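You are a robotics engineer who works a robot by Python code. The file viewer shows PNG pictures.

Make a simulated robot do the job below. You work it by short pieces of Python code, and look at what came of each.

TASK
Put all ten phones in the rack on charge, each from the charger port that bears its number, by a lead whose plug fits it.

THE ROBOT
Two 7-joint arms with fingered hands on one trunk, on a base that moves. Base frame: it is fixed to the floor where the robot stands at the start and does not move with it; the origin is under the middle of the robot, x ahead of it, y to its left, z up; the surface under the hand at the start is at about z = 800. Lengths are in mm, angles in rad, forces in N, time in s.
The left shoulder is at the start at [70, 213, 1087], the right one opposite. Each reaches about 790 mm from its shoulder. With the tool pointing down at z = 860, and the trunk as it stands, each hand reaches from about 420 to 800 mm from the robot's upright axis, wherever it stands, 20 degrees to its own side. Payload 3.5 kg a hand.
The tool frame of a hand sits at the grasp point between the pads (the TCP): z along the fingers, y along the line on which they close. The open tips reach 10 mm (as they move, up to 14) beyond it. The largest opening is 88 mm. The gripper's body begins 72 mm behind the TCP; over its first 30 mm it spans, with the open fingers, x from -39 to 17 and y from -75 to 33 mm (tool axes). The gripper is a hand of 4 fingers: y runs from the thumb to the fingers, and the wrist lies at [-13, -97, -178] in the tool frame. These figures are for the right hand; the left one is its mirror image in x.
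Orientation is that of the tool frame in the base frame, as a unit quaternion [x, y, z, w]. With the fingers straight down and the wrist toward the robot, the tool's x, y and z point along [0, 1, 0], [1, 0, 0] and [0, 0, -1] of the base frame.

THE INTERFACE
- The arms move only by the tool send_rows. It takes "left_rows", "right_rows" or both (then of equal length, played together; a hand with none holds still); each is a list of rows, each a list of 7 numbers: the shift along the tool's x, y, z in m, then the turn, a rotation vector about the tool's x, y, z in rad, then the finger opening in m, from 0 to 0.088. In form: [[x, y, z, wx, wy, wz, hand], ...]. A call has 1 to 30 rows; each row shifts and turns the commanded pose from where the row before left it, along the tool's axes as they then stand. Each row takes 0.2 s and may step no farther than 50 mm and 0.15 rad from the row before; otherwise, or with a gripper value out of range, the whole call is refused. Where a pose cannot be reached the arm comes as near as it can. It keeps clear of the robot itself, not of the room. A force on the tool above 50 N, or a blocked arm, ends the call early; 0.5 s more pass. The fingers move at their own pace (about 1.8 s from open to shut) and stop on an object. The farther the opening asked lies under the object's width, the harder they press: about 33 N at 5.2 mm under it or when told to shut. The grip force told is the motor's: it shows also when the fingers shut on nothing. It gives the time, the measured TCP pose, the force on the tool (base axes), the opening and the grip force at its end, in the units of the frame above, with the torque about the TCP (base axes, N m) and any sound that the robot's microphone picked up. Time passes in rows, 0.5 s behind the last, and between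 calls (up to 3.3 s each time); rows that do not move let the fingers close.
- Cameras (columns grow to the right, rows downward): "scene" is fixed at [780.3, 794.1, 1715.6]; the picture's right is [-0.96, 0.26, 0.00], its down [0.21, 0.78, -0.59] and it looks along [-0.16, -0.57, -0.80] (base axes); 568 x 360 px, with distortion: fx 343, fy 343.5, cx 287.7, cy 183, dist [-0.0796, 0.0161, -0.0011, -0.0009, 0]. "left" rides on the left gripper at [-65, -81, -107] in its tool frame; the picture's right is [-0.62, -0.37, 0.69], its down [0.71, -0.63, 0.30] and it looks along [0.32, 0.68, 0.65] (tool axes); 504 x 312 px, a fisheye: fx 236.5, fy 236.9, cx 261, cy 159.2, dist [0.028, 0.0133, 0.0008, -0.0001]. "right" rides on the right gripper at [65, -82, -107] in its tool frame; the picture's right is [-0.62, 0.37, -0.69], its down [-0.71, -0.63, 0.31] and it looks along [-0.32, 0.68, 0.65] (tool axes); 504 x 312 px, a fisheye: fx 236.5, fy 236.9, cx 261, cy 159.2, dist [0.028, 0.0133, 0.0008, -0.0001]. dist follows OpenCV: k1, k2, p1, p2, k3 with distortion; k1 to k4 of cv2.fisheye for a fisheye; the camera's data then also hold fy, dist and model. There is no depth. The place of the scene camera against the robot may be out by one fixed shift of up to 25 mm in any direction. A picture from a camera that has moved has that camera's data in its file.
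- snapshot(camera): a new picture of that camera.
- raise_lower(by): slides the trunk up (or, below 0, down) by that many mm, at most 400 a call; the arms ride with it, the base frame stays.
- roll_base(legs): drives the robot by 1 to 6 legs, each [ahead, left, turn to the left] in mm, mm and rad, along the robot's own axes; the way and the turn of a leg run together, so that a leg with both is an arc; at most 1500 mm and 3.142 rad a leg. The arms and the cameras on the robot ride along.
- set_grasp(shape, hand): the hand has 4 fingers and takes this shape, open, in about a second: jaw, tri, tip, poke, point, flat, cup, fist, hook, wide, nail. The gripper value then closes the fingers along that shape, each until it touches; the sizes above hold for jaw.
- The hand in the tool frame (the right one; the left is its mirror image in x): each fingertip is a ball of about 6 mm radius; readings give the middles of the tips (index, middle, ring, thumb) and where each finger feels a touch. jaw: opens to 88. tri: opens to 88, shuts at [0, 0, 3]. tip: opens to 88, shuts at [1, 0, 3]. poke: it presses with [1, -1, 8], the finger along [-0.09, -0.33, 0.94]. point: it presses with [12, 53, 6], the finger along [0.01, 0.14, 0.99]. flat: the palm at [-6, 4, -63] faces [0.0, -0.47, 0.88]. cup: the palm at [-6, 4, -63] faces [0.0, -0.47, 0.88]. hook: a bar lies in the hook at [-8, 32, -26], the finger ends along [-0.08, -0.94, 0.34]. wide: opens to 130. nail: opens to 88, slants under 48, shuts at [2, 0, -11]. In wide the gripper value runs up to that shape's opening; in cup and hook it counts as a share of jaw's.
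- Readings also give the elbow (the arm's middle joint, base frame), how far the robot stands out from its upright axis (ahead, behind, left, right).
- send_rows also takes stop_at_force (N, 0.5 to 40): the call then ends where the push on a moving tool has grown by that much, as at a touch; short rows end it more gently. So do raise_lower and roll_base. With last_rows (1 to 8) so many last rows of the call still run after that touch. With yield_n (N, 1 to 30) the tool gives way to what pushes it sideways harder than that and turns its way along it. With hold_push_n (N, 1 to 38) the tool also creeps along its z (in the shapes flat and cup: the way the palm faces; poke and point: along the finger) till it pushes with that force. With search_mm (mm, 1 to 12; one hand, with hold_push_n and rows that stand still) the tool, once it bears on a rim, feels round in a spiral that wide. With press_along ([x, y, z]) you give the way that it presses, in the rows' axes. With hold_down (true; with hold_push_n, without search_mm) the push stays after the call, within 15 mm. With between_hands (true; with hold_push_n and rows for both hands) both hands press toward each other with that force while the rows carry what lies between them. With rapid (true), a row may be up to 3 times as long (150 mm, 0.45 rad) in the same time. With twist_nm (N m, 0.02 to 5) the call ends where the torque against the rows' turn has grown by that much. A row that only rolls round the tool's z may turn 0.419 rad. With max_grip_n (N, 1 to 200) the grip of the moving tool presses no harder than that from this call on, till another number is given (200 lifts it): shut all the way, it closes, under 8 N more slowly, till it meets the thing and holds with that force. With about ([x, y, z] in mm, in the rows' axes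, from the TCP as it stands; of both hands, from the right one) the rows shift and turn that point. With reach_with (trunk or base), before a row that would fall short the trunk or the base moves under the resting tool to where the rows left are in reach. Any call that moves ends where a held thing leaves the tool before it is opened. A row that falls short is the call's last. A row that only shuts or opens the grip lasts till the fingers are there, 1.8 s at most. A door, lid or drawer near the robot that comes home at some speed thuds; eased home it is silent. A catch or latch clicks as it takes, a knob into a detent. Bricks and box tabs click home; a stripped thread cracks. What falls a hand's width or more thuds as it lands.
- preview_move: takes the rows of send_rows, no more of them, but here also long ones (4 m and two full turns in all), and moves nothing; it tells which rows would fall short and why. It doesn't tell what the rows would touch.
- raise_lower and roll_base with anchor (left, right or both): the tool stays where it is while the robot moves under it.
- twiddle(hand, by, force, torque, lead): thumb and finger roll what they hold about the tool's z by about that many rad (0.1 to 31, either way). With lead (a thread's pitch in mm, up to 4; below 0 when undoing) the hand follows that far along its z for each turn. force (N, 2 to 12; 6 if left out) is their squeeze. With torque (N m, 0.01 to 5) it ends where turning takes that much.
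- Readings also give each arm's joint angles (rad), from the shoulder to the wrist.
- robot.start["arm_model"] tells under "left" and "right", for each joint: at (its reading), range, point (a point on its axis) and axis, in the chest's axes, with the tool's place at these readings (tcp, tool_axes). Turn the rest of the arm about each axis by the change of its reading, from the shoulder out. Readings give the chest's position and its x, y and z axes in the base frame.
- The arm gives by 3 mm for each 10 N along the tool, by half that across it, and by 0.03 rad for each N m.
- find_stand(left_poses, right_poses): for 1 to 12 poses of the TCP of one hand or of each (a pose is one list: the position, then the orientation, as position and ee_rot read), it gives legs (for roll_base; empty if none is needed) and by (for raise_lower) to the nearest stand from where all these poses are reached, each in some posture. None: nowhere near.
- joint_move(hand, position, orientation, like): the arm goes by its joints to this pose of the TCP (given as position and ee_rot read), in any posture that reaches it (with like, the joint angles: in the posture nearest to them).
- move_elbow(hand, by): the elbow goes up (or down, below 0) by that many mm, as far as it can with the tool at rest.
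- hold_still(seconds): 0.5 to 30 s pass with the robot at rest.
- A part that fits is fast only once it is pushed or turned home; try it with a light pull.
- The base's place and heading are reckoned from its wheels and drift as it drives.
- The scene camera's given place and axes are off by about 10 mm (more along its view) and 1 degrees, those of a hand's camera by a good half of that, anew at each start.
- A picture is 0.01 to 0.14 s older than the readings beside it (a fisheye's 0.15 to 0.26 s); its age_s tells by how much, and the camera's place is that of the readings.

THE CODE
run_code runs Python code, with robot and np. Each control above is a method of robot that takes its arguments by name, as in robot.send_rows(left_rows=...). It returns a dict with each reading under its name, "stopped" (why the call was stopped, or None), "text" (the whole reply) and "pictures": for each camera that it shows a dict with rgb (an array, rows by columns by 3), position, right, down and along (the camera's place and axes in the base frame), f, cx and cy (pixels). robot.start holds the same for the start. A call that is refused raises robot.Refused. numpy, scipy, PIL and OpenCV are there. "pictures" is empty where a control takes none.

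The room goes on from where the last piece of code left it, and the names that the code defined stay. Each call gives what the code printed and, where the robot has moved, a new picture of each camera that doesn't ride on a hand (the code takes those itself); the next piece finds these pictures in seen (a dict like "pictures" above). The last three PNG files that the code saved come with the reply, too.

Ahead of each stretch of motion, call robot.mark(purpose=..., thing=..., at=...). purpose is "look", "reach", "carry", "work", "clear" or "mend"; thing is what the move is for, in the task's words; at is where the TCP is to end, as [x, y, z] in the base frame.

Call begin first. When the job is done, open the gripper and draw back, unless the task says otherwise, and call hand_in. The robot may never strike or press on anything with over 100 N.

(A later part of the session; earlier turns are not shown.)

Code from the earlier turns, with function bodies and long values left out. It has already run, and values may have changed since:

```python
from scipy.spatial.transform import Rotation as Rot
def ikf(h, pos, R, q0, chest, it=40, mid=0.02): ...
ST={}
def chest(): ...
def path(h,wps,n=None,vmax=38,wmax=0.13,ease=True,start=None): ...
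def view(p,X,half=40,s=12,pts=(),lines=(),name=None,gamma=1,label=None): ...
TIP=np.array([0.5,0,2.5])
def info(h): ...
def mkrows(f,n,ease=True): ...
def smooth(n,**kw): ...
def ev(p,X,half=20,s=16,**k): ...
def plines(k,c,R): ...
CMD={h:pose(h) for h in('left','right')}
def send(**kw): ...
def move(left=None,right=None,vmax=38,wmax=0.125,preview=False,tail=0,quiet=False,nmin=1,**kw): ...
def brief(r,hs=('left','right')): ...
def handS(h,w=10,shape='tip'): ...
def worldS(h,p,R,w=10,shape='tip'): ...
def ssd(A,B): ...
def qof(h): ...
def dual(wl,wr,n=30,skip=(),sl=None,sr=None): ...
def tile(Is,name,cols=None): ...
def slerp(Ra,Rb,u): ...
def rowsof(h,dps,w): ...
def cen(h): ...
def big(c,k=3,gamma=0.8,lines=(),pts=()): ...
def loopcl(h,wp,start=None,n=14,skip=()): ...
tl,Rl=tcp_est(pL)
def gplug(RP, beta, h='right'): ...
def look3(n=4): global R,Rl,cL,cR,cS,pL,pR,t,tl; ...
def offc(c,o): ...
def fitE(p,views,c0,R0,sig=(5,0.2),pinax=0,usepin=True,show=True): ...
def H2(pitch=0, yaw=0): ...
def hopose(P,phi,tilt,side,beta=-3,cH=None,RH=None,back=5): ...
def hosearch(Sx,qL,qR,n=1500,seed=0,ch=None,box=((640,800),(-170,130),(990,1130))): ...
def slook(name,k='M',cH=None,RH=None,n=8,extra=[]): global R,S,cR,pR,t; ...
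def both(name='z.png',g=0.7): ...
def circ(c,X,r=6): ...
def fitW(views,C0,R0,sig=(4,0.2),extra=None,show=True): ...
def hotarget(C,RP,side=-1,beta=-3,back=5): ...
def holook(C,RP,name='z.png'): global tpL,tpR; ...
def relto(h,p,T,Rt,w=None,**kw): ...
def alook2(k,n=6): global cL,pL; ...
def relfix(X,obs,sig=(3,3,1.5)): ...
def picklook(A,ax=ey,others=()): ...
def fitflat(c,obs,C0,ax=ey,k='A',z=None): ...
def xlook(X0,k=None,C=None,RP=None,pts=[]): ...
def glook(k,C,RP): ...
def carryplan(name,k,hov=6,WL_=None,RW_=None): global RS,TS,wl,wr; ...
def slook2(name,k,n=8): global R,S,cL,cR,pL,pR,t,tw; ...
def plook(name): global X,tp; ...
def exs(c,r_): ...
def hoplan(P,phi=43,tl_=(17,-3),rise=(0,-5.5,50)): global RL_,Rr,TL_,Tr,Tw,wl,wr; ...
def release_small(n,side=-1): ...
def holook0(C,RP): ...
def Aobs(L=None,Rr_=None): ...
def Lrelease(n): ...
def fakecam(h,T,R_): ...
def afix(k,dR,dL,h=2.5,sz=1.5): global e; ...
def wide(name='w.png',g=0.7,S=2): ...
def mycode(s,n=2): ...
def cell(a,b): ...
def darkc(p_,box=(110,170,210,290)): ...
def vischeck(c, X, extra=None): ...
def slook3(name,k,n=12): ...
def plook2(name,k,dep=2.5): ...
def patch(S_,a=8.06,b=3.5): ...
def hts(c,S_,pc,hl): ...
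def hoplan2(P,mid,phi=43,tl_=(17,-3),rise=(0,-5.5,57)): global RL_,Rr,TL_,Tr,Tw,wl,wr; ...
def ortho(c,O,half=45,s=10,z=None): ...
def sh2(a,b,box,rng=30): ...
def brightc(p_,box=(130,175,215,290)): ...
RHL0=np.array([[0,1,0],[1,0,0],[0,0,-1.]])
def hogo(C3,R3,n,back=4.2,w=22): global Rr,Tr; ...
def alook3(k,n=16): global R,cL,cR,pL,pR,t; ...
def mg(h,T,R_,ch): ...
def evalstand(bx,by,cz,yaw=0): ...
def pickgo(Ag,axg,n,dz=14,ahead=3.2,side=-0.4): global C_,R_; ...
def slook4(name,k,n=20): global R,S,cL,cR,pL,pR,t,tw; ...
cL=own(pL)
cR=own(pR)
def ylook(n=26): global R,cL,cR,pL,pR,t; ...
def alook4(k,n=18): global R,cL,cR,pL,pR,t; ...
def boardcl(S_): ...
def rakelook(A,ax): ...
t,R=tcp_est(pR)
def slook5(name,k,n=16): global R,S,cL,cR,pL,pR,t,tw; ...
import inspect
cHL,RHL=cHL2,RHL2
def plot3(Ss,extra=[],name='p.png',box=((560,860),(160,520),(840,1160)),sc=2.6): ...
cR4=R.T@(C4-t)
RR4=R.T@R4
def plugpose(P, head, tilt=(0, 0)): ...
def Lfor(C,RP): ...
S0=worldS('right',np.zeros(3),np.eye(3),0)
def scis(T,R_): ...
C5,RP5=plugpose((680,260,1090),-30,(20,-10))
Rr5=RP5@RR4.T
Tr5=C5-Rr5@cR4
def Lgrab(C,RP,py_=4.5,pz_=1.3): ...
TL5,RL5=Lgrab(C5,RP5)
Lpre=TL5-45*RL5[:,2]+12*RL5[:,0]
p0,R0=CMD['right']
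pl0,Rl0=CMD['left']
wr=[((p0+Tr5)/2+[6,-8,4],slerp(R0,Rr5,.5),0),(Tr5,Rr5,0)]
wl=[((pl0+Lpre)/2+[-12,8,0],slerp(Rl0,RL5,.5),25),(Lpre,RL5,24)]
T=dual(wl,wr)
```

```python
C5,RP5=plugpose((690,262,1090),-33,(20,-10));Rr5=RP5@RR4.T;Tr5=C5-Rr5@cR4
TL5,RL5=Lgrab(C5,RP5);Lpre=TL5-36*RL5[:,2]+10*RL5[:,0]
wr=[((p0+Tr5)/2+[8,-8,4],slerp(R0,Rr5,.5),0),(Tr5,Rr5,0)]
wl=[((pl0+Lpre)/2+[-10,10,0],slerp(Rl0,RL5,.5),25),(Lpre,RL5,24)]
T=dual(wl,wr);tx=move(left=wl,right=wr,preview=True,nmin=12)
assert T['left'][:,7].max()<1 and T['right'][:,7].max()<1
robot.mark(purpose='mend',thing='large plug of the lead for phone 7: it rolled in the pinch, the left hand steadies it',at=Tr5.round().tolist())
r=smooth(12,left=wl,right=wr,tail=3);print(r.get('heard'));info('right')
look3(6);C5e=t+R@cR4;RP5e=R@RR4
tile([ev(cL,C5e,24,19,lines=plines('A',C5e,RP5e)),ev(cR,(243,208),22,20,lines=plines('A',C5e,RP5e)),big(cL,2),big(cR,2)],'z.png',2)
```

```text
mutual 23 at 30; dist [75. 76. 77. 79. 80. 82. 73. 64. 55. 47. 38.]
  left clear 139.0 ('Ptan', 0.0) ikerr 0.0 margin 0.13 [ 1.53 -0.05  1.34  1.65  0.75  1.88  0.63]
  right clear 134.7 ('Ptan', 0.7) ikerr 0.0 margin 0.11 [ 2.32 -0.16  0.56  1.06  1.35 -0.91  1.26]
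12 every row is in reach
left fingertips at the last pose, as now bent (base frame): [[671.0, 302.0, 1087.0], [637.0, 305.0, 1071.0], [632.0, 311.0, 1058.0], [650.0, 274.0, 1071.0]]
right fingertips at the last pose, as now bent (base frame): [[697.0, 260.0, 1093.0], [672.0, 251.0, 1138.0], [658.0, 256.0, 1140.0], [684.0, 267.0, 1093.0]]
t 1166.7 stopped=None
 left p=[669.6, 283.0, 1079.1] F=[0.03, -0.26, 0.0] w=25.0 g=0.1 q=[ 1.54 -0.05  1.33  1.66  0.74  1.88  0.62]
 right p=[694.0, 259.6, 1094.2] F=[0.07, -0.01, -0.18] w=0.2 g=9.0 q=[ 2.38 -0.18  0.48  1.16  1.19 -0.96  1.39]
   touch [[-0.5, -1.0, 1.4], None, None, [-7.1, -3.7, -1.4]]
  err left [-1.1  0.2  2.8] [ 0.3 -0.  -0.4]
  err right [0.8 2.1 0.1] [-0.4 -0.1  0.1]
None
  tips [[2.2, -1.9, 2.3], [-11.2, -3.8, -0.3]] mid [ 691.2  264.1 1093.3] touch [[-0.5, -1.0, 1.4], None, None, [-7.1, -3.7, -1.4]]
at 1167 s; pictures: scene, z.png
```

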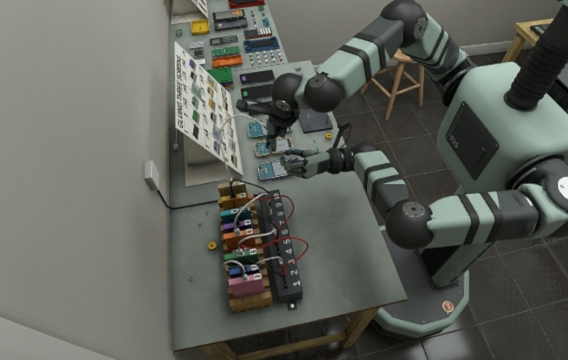

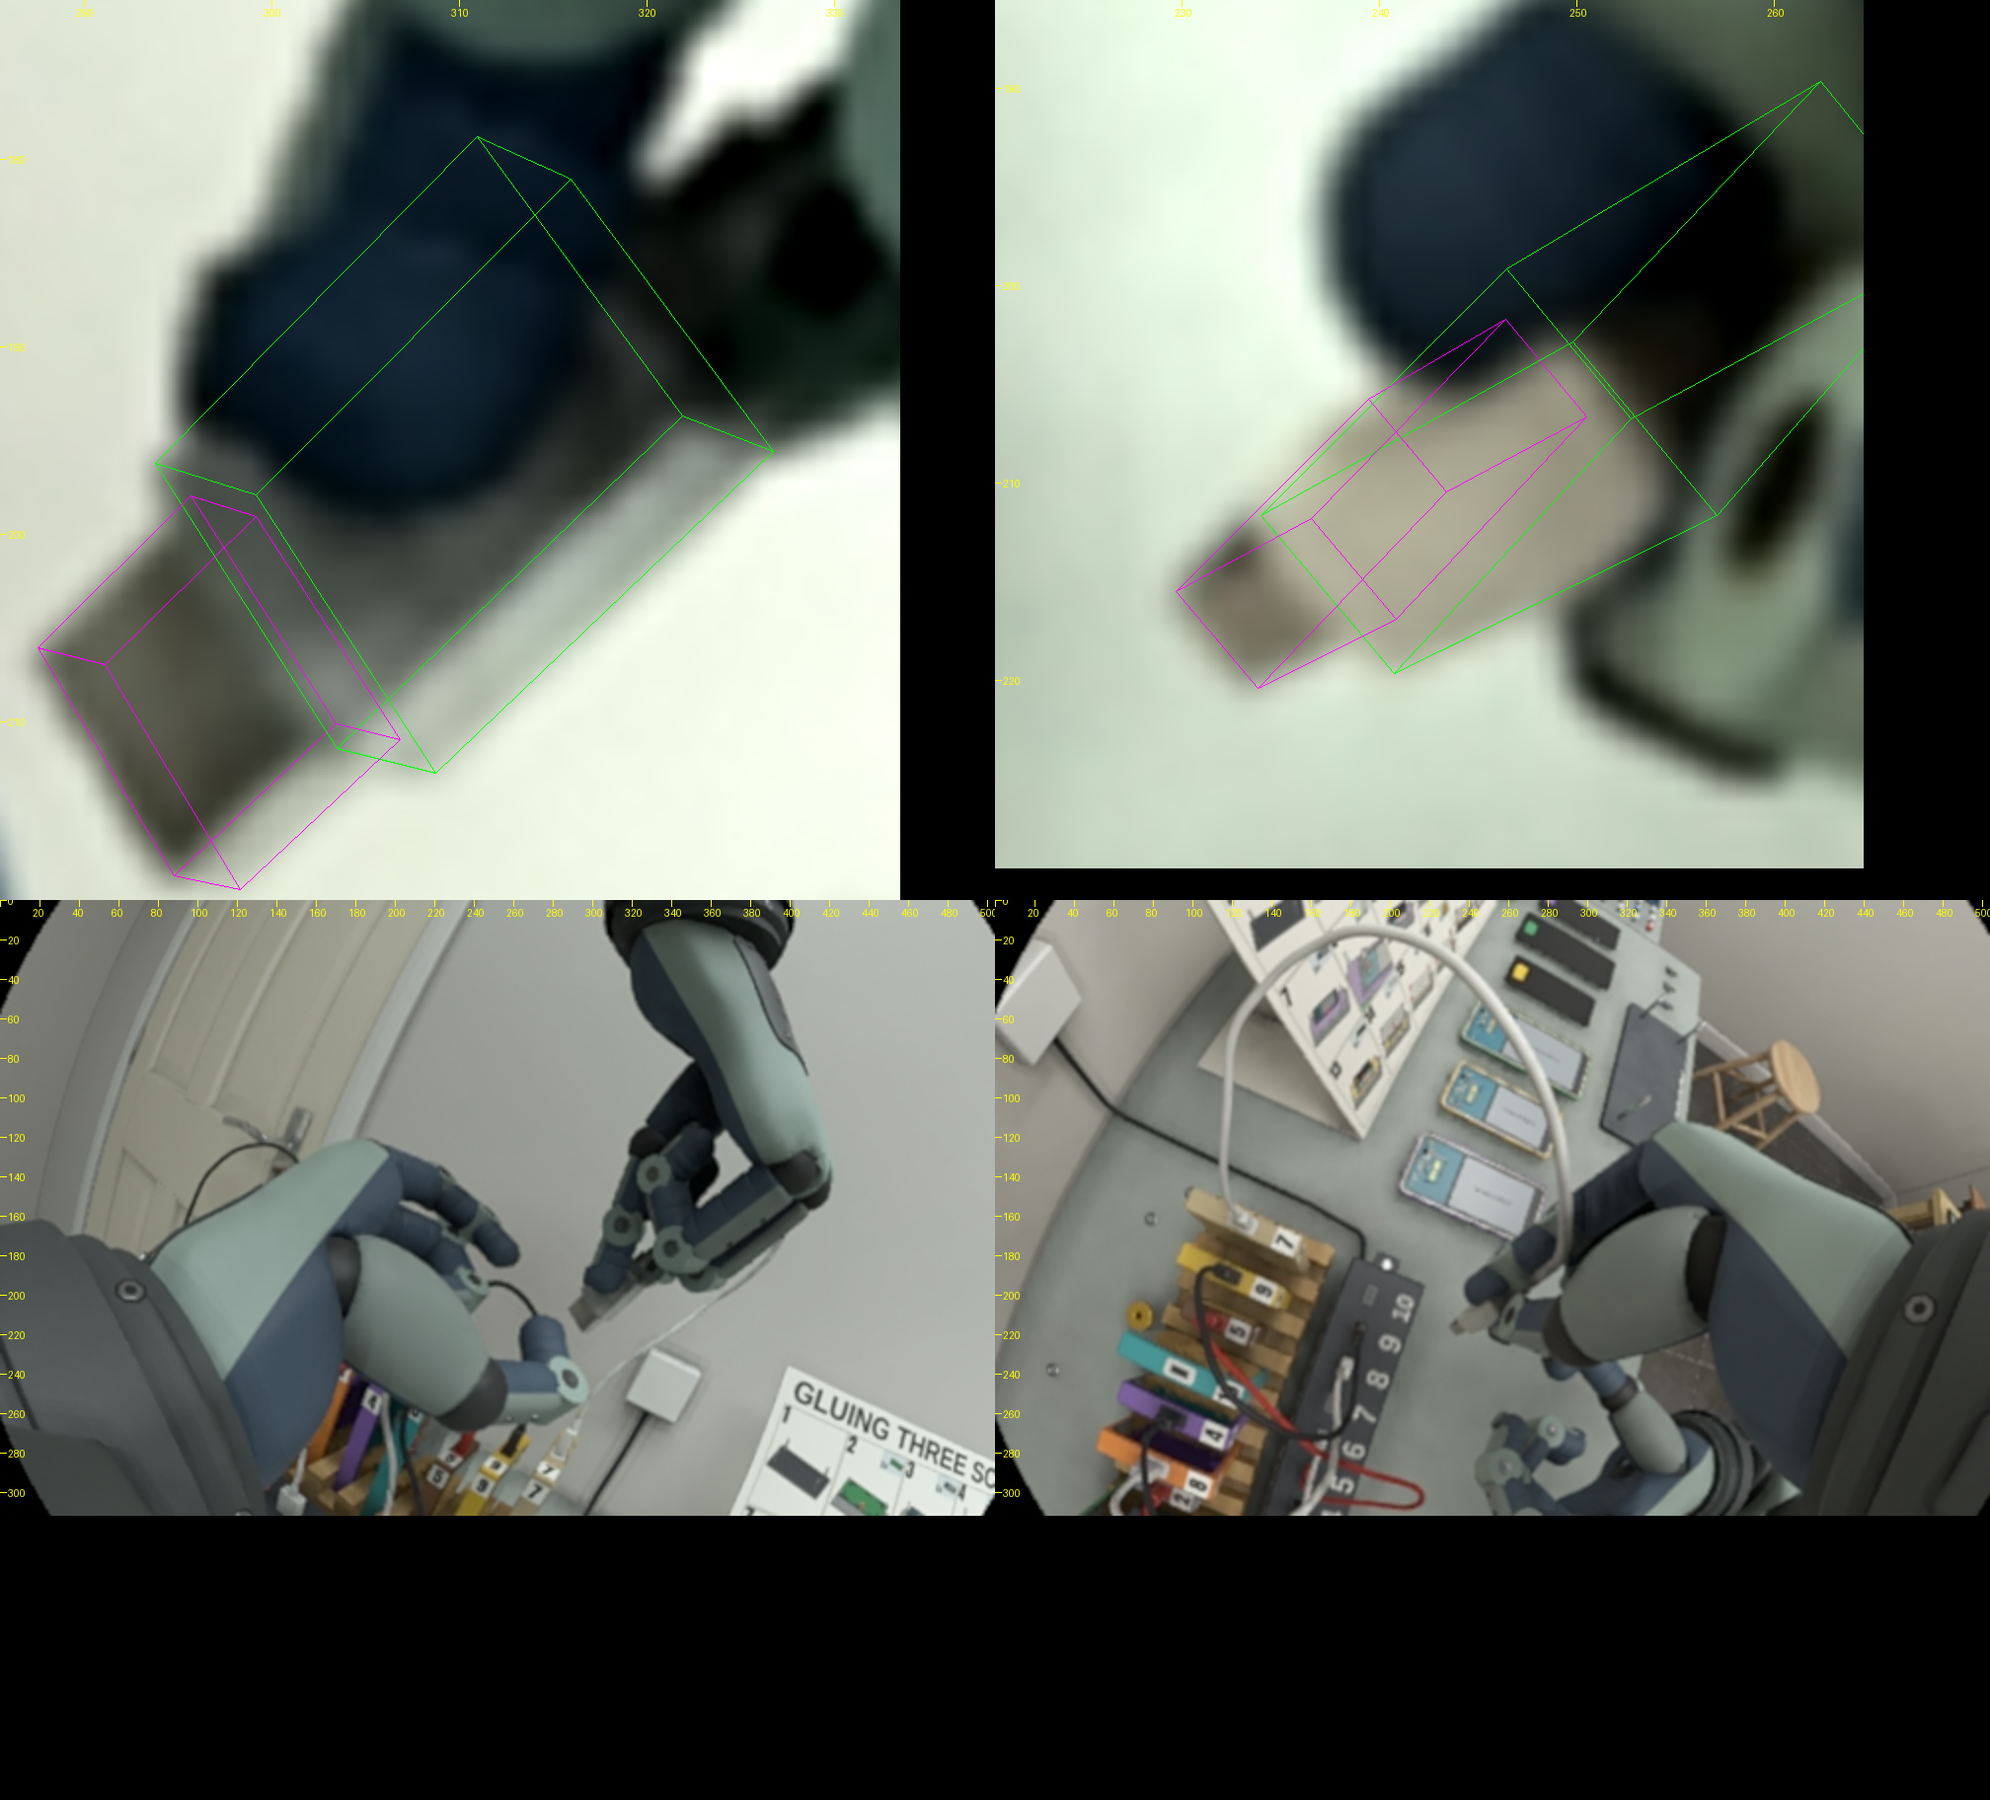

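```python
TL5,RL5=Lgrab(C5e,RP5e,py_=4.8);off=(CMD['left'][0]-tl)*0.8;D=CMD['left'][1]@Rl.T;print(off)
robot.mark(purpose='mend',thing='large plug of the lead for phone 7: the left hand steadies it',at=TL5.round().tolist())
r=move(left=[(TL5+off-14*RL5[:,2]+4*RL5[:,0],D@RL5,24),(TL5+off,D@RL5,24)],nmin=7,tail=3);info('right');info('left')
look3(6);C5e=t+R@cR4;RP5e=R@RR4
tpL=[tl+Rl@np.array(ST['left_fingertips'][i]) for i in(0,3)];print([(RP5e.T@(x-C5e)).round(1) for x in tpL],RP5e.T@(tl+Rl@np.array([-2,-1,-10.5])-C5e))
tile([ev(cL,(265,195),32,14,lines=plines('A',C5e,RP5e)),ev(cR,(243,212),32,14,lines=plines('A',C5e,RP5e)),ev(cL,(265,195),32,14,lines=plines('A',tl+Rl@cHL,Rl@RHL)),view(cR,(243,212),32,14,gamma=0.8)],'z.png',2)
```

```text
[ 1.   -0.72 -1.8 ]
t 1168.7 stopped=None
 left p=[699.6, 261.2, 1083.1] F=[-0.24, -0.29, 0.03] w=25.0 g=0.1 q=[ 1.59 -0.14  1.28  1.48  0.71  1.76  0.65]
  err left [-1.4 -0.2  0.6] [ 0.1 -0.4 -0.4]
  tips [[2.2, -1.9, 2.3], [-11.2, -3.8, -0.3]] mid [ 691.2  264.1 1093.1] touch [[-0.6, -1.2, 0.8], None, None, [-7.8, -3.9, -0.4]]
  tips [[-2.3, 18.1, -9.5], [-0.6, -18.6, -12.1]] mid [ 690.1  266.3 1084.7] touch None
[array([18.7,  5. ,  0.6]), array([-18. ,   6.8,   3.1])] [-0.42  5.36  1.57]
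at 1169 s; pictures: scene, z.png
```

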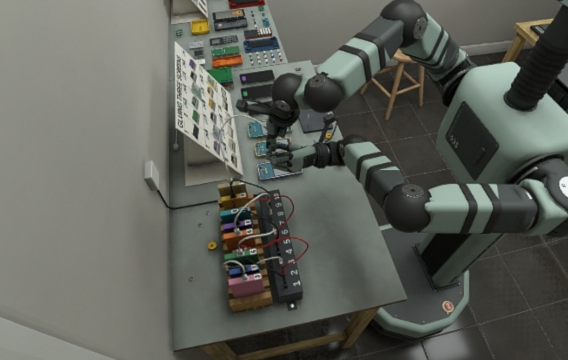

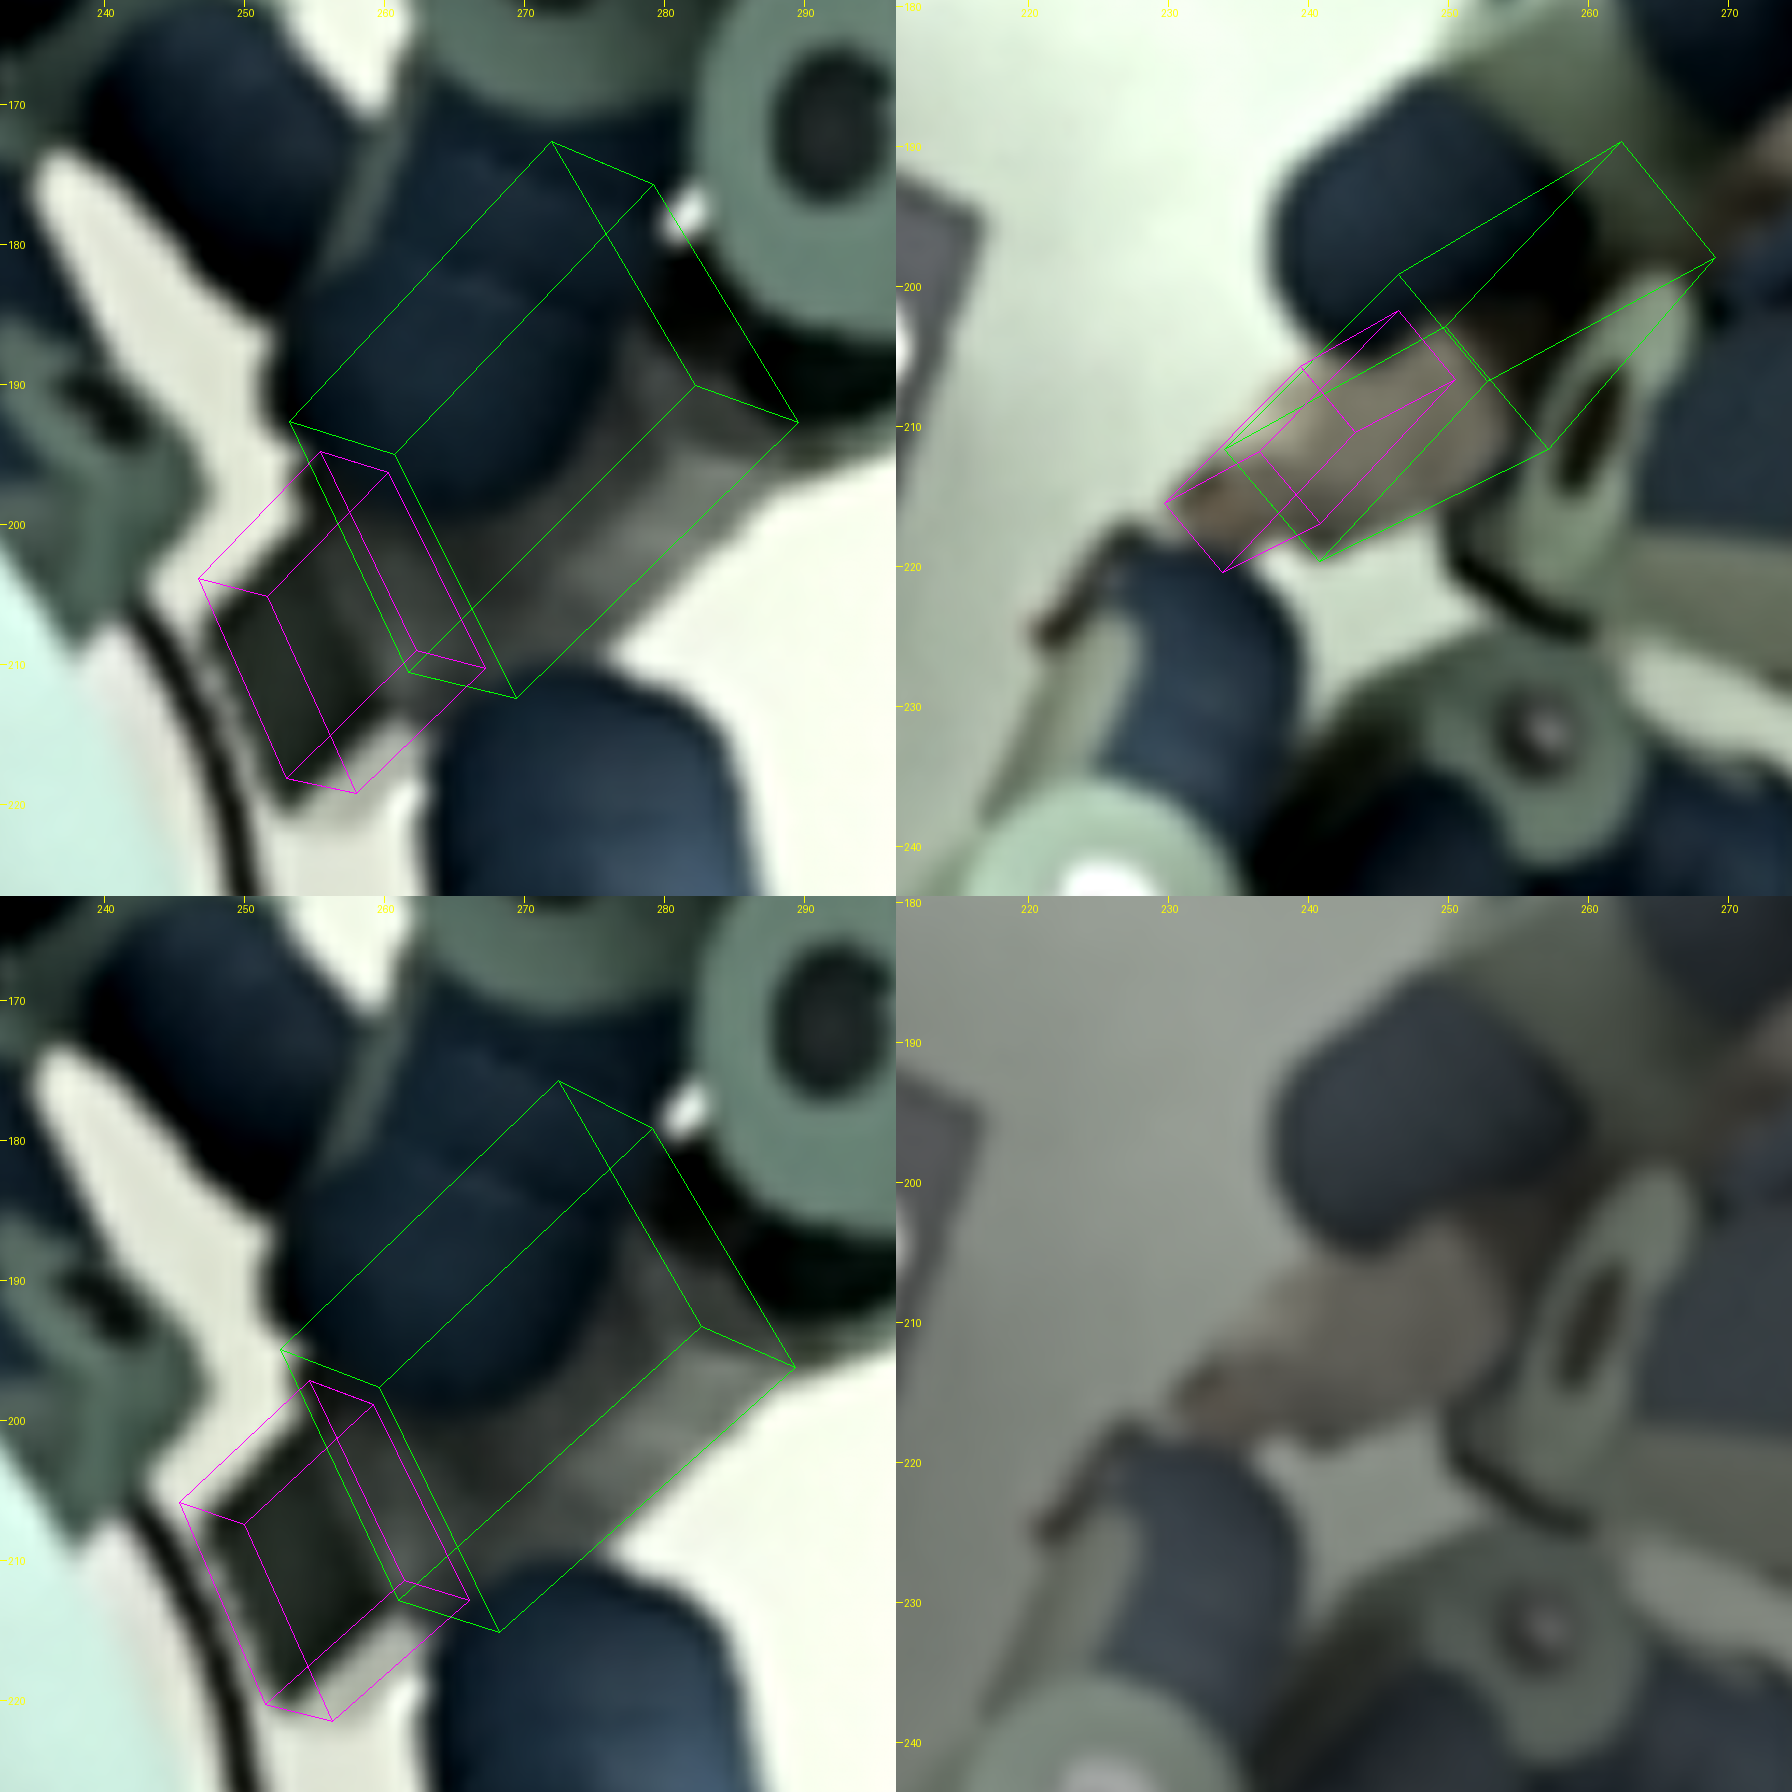

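```python
dv=-RP5e[:,1]*0.8-RP5e[:,2]*0.8
r=send(left_rows=rowsof('left',[dv],24)+rowsof('left',[dv*0]*3,0),max_grip_n=8);brief(r,['right','left']);info('left');info('right')
look3(6);C5e=t+R@cR4;RP5e=R@RR4
tpL=[tl+Rl@np.array(ST['left_fingertips'][i]) for i in(0,3)];print([(RP5e.T@(x-C5e)).round(1) for x in tpL])
tile([ev(cL,(265,195),32,14,lines=plines('A',C5e,RP5e)),ev(cR,(243,212),32,14,lines=plines('A',C5e,RP5e)),view(cL,(265,195),32,14,gamma=0.7),view(cR,(243,212),32,14,gamma=0.7)],'z.png',2)
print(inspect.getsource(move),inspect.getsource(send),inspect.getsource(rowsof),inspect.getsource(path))
```

```text
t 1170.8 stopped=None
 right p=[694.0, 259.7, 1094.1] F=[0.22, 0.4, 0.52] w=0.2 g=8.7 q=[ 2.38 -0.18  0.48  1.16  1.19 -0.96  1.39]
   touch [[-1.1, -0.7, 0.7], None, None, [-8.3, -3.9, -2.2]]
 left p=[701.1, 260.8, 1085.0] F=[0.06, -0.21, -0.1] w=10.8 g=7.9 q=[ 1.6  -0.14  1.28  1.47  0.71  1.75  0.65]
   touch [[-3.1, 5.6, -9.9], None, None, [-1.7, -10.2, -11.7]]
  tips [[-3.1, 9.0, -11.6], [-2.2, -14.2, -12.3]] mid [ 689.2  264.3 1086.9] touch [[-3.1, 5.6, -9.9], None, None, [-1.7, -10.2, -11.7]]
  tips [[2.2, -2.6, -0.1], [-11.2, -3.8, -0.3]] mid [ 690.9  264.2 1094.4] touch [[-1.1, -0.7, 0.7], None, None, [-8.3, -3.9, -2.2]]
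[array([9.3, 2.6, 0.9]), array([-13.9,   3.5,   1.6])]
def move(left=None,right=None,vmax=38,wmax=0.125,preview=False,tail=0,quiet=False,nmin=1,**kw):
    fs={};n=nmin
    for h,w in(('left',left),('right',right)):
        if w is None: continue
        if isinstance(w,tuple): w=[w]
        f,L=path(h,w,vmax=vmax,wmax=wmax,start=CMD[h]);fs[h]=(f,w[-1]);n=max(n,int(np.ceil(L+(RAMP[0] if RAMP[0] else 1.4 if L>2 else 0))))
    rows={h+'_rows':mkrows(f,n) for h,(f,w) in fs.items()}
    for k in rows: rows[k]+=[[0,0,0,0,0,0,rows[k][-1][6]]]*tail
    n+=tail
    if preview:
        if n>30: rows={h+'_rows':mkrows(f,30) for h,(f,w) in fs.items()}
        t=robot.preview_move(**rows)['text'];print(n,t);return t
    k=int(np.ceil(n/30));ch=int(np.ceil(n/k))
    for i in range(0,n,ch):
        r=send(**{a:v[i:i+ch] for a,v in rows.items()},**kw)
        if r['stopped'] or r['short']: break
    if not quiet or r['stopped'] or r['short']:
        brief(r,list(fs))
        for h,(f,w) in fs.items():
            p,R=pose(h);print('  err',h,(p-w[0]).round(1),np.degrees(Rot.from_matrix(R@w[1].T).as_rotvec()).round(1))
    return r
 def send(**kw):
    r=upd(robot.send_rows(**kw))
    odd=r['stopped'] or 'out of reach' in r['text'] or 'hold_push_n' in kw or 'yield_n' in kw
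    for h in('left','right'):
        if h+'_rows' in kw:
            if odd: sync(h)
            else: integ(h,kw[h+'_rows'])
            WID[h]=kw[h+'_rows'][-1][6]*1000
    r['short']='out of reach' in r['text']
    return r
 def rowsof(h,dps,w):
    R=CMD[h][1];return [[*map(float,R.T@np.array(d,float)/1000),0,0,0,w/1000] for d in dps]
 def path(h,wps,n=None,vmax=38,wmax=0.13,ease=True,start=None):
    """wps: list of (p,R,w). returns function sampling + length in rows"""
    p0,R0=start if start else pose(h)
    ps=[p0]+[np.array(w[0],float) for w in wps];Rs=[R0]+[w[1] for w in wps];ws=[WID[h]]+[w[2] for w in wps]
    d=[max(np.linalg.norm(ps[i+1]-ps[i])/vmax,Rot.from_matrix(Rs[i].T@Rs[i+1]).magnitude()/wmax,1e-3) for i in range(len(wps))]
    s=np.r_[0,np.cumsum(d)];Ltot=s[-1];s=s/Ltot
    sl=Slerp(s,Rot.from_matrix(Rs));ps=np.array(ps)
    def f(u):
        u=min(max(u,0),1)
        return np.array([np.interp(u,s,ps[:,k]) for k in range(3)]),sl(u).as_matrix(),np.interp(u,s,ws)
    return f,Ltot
at 1171 s; pictures: scene, z.png
```

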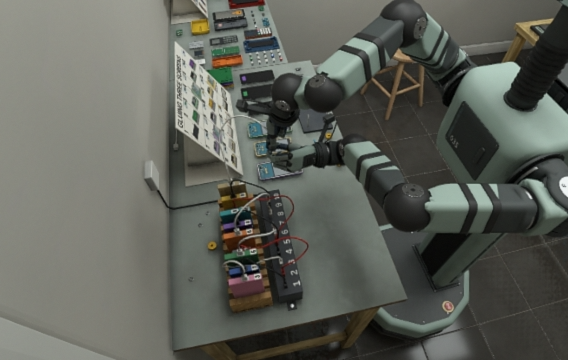

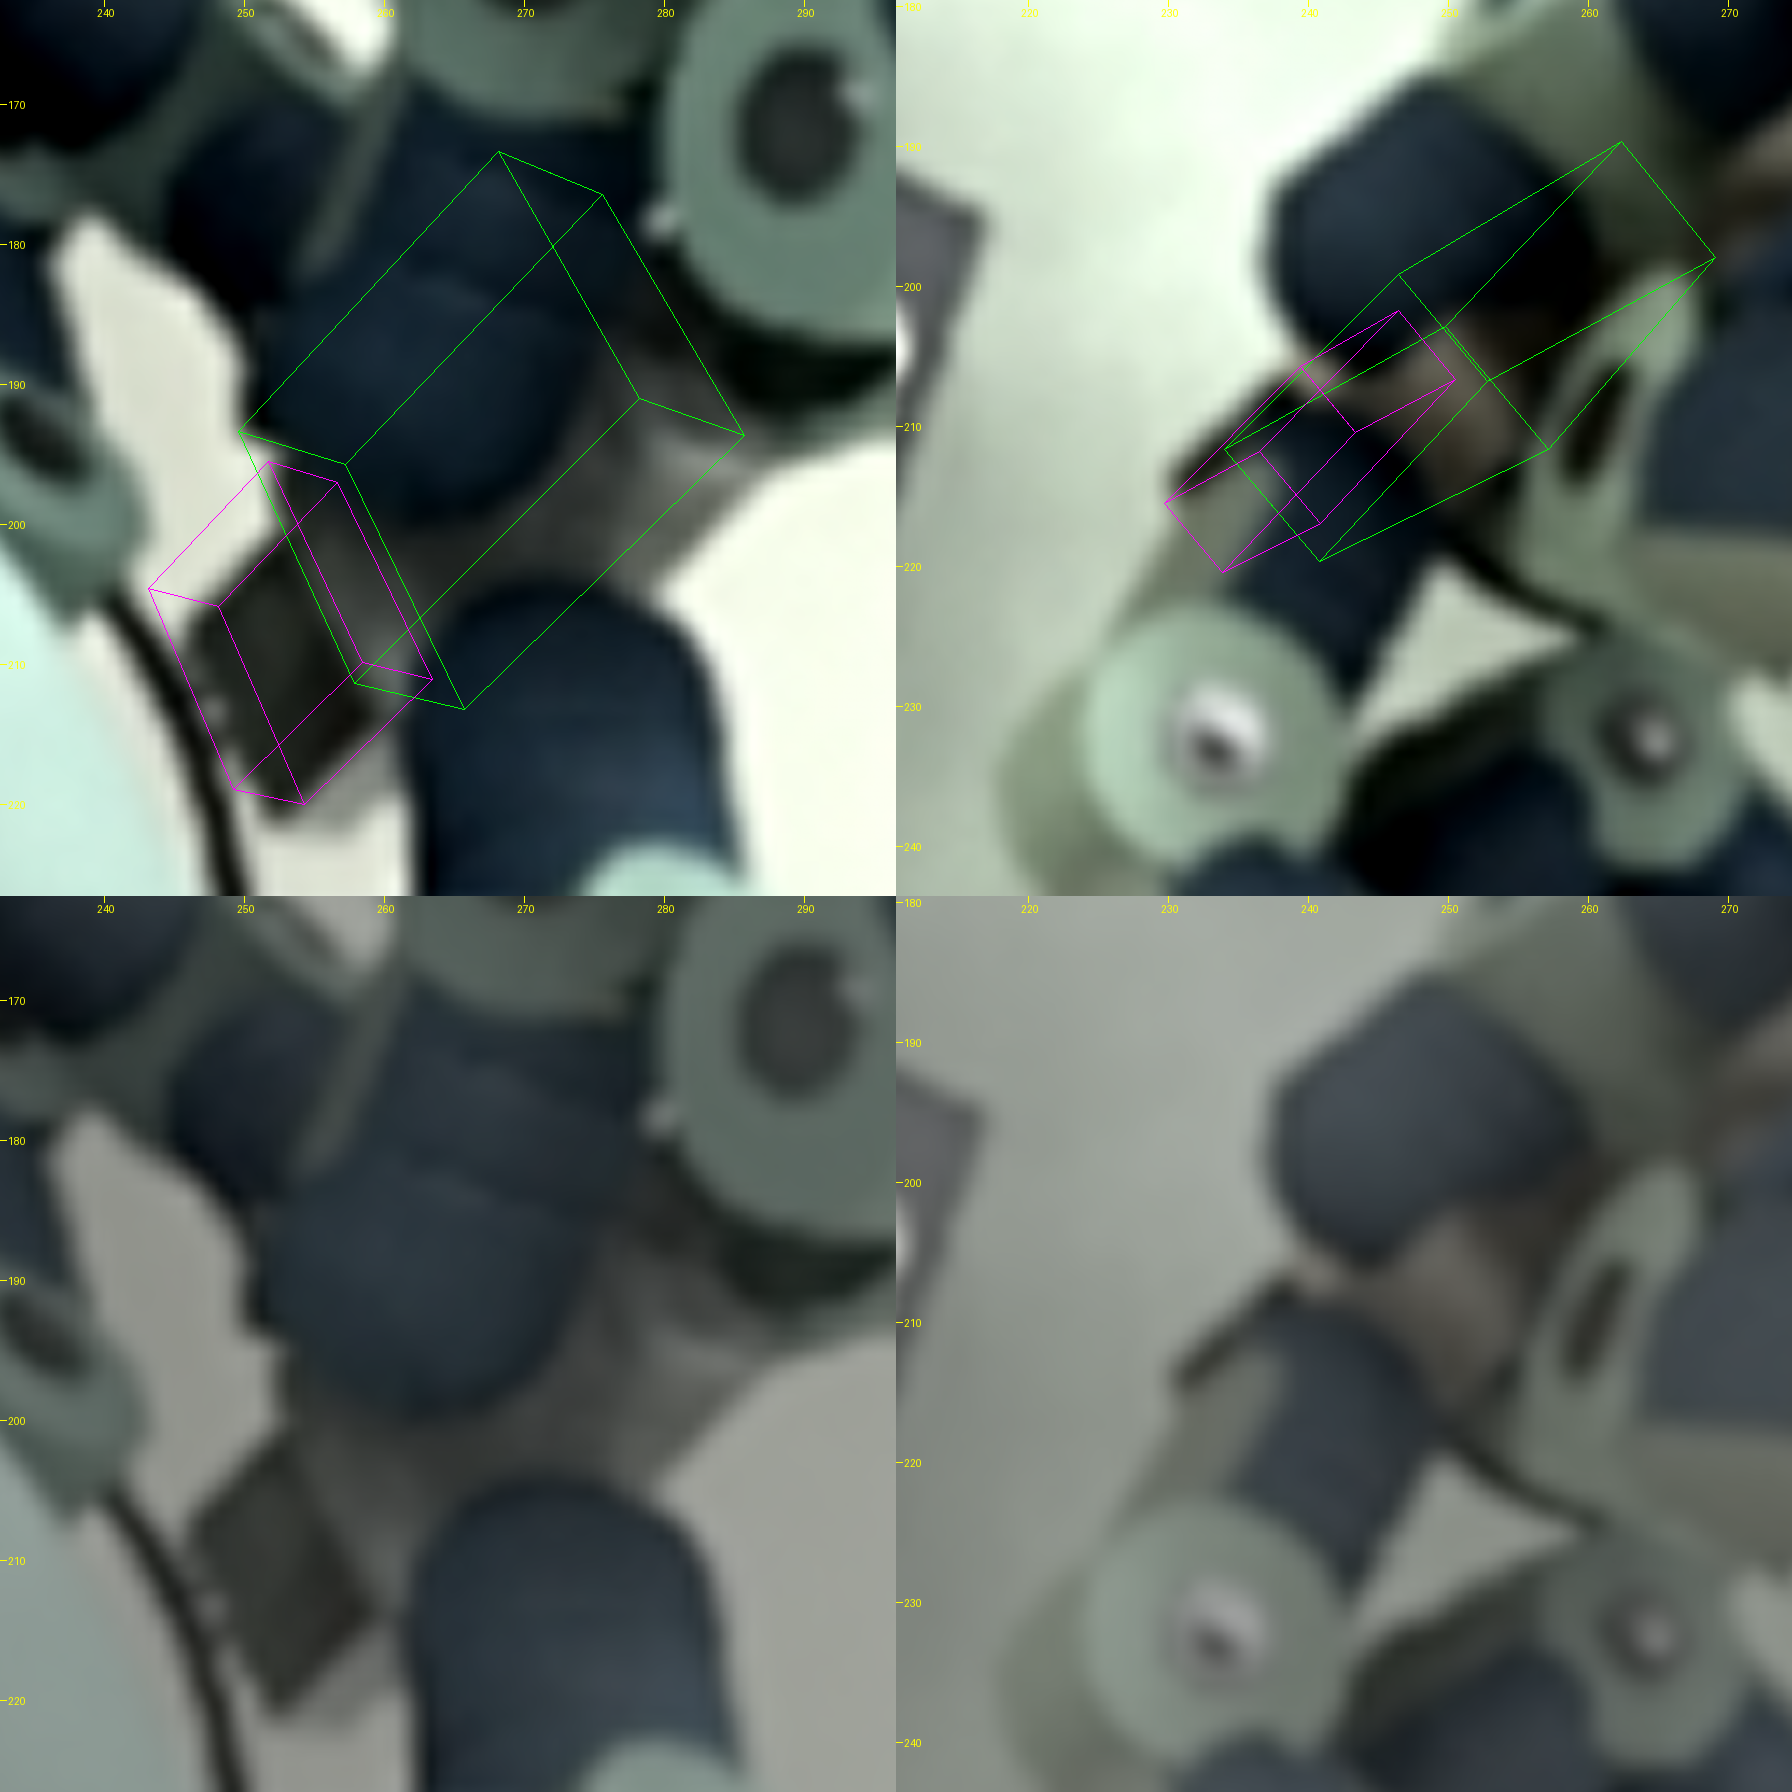

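```python
Te,Re=hotarget(C5e,RP5e,back=4.0);off=(CMD['right'][0]-t);D=CMD['right'][1]@R.T
pc0=np.array([-4.5,-3.2,-0.2]);g0=t+R@pc0;g1=Te+Re@TIP if np.ndim(TIP)==1 else None
print(TIP,RP5e.T@(g0-C5e),RP5e.T@(g1-C5e),off,np.degrees(Rot.from_matrix(R.T@Re).as_rotvec()))
SLn=worldS('left',tl+RP5e[:,0]*2,Rl,11,'nail');wr=[]
for u in (0.2,0.4,0.55,0.7,0.85,1):
    R_=slerp(R,Re,u);T_=g0+(g1-g0)*u-R_@(pc0+(TIP-pc0)*u);wr.append((T_+off,D@R_,0))
    print(u,[round(ssd(worldS('right',T_,R_,w_),SLn),1) for w_ in (3,12,20)],ikf('right',T_,R_,qof('right'),chest())[1:])
tx=move(right=wr,preview=True,nmin=14)
```

```text
[0.5 0.  2.5] [ 1.74 -4.01  0.11] [-0. -4. -0.] [-0.57 -2.12 -0.57] [ 10.62  -5.04 -75.55]
0.2 [np.float64(-1.8), np.float64(-3.3), np.float64(-2.8)] (np.float64(2.5045396774117755e-12), np.float64(0.3186129892047129))
0.4 [np.float64(-0.7), np.float64(-2.9), np.float64(-3.1)] (np.float64(1.24699744040301e-13), np.float64(0.41629259090618453))
0.55 [np.float64(0.2), np.float64(-2.0), np.float64(-2.5)] (np.float64(9.947598300641403e-14), np.float64(0.43516204053816443))
0.7 [np.float64(1.1), np.float64(-0.9), np.float64(-1.3)] (np.float64(2.2243506013095565e-13), np.float64(0.40312057580279825))
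0.85 [np.float64(2.0), np.float64(0.3), np.float64(0.1)] (np.float64(4.0194366942304644e-14), np.float64(0.3798795330292837))
1 [np.float64(2.7), np.float64(1.5), np.float64(1.5)] (np.float64(1.6140428288623168e-13), np.float64(0.36523111784573814))
14 every row is in reach
right fingertips at the last pose, as now bent (base frame): [[687.0, 263.0, 1096.0], [674.0, 237.0, 1137.0], [665.0, 225.0, 1137.0], [679.0, 253.0, 1091.0]]
at 1171 s; pictures: scene
```

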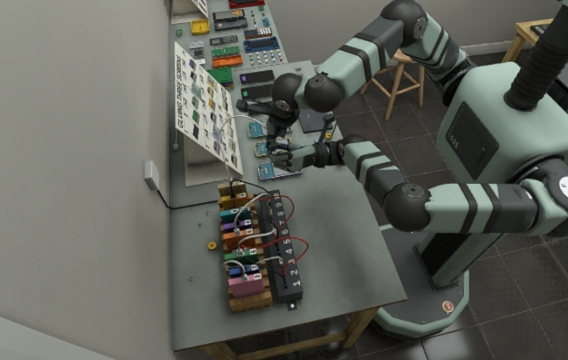

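```python
wr=[]
for u in (0.2,0.4,0.55,0.7,0.85,1):
    R_=slerp(R,Re,u);T_=g0+(g1-g0)*u-R_@(pc0+(TIP-pc0)*u);wr.append((T_+off*(1-u)+u*np.array([-0.5,-0.9,-0.8]),slerp(D,np.eye(3),u)@R_,0))
f_,L_=path('right',wr,start=CMD['right']);rows=mkrows(f_,15)
cum=np.cumsum([np.linalg.norm(x[3:6]) for x in rows]);cum/=cum[-1];print(cum.round(2))
for x,c_ in zip(rows,cum): x[6]=0.0 if c_<0.74 else 0.021
rows+=[[0,0,0,0,0,0,0.021]]*3
robot.mark(purpose='mend',thing='large plug of the lead for phone 7: pinch it anew',at=Te.round().tolist())
r=send(right_rows=rows,max_grip_n=3.5);brief(r,['right','left']);info('left');info('right');print(r.get('heard'))
look3(8);CA=tl+Rl@cHL;RA=Rl@RHL;holook(CA,RA)
```

```text
[0.03 0.1  0.17 0.24 0.32 0.39 0.46 0.54 0.61 0.68 0.76 0.83 0.9  0.97 1.  ]
t 1175.1 stopped=None
 right p=[688.0, 261.3, 1095.7] F=[0.02, 0.15, 0.21] w=20.2 g=0.1 q=[ 2.65  0.24  0.51  1.89  0.58 -0.08  0.62]
 left p=[701.1, 260.3, 1085.0] F=[-0.08, 0.03, -0.04] w=10.1 g=8.1 q=[ 1.6  -0.14  1.28  1.47  0.71  1.75  0.65]
   touch [[-2.9, 6.4, -10.7], None, None, [-1.8, -8.6, -12.1]]
  tips [[-3.1, 10.1, -9.9], [-1.3, -14.0, -11.5]] mid [ 690.7  263.8 1086.7] touch [[-2.9, 6.4, -10.7], None, None, [-1.8, -8.6, -12.1]]
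  tips [[0.2, 17.0, 3.9], [-0.6, -16.6, 3.0]] mid [ 688.7  262.3 1092.5] touch None
None
R pinch in plug [-0.4 -1.6  3.7]
at 1176 s; pictures: scene, z.png
```

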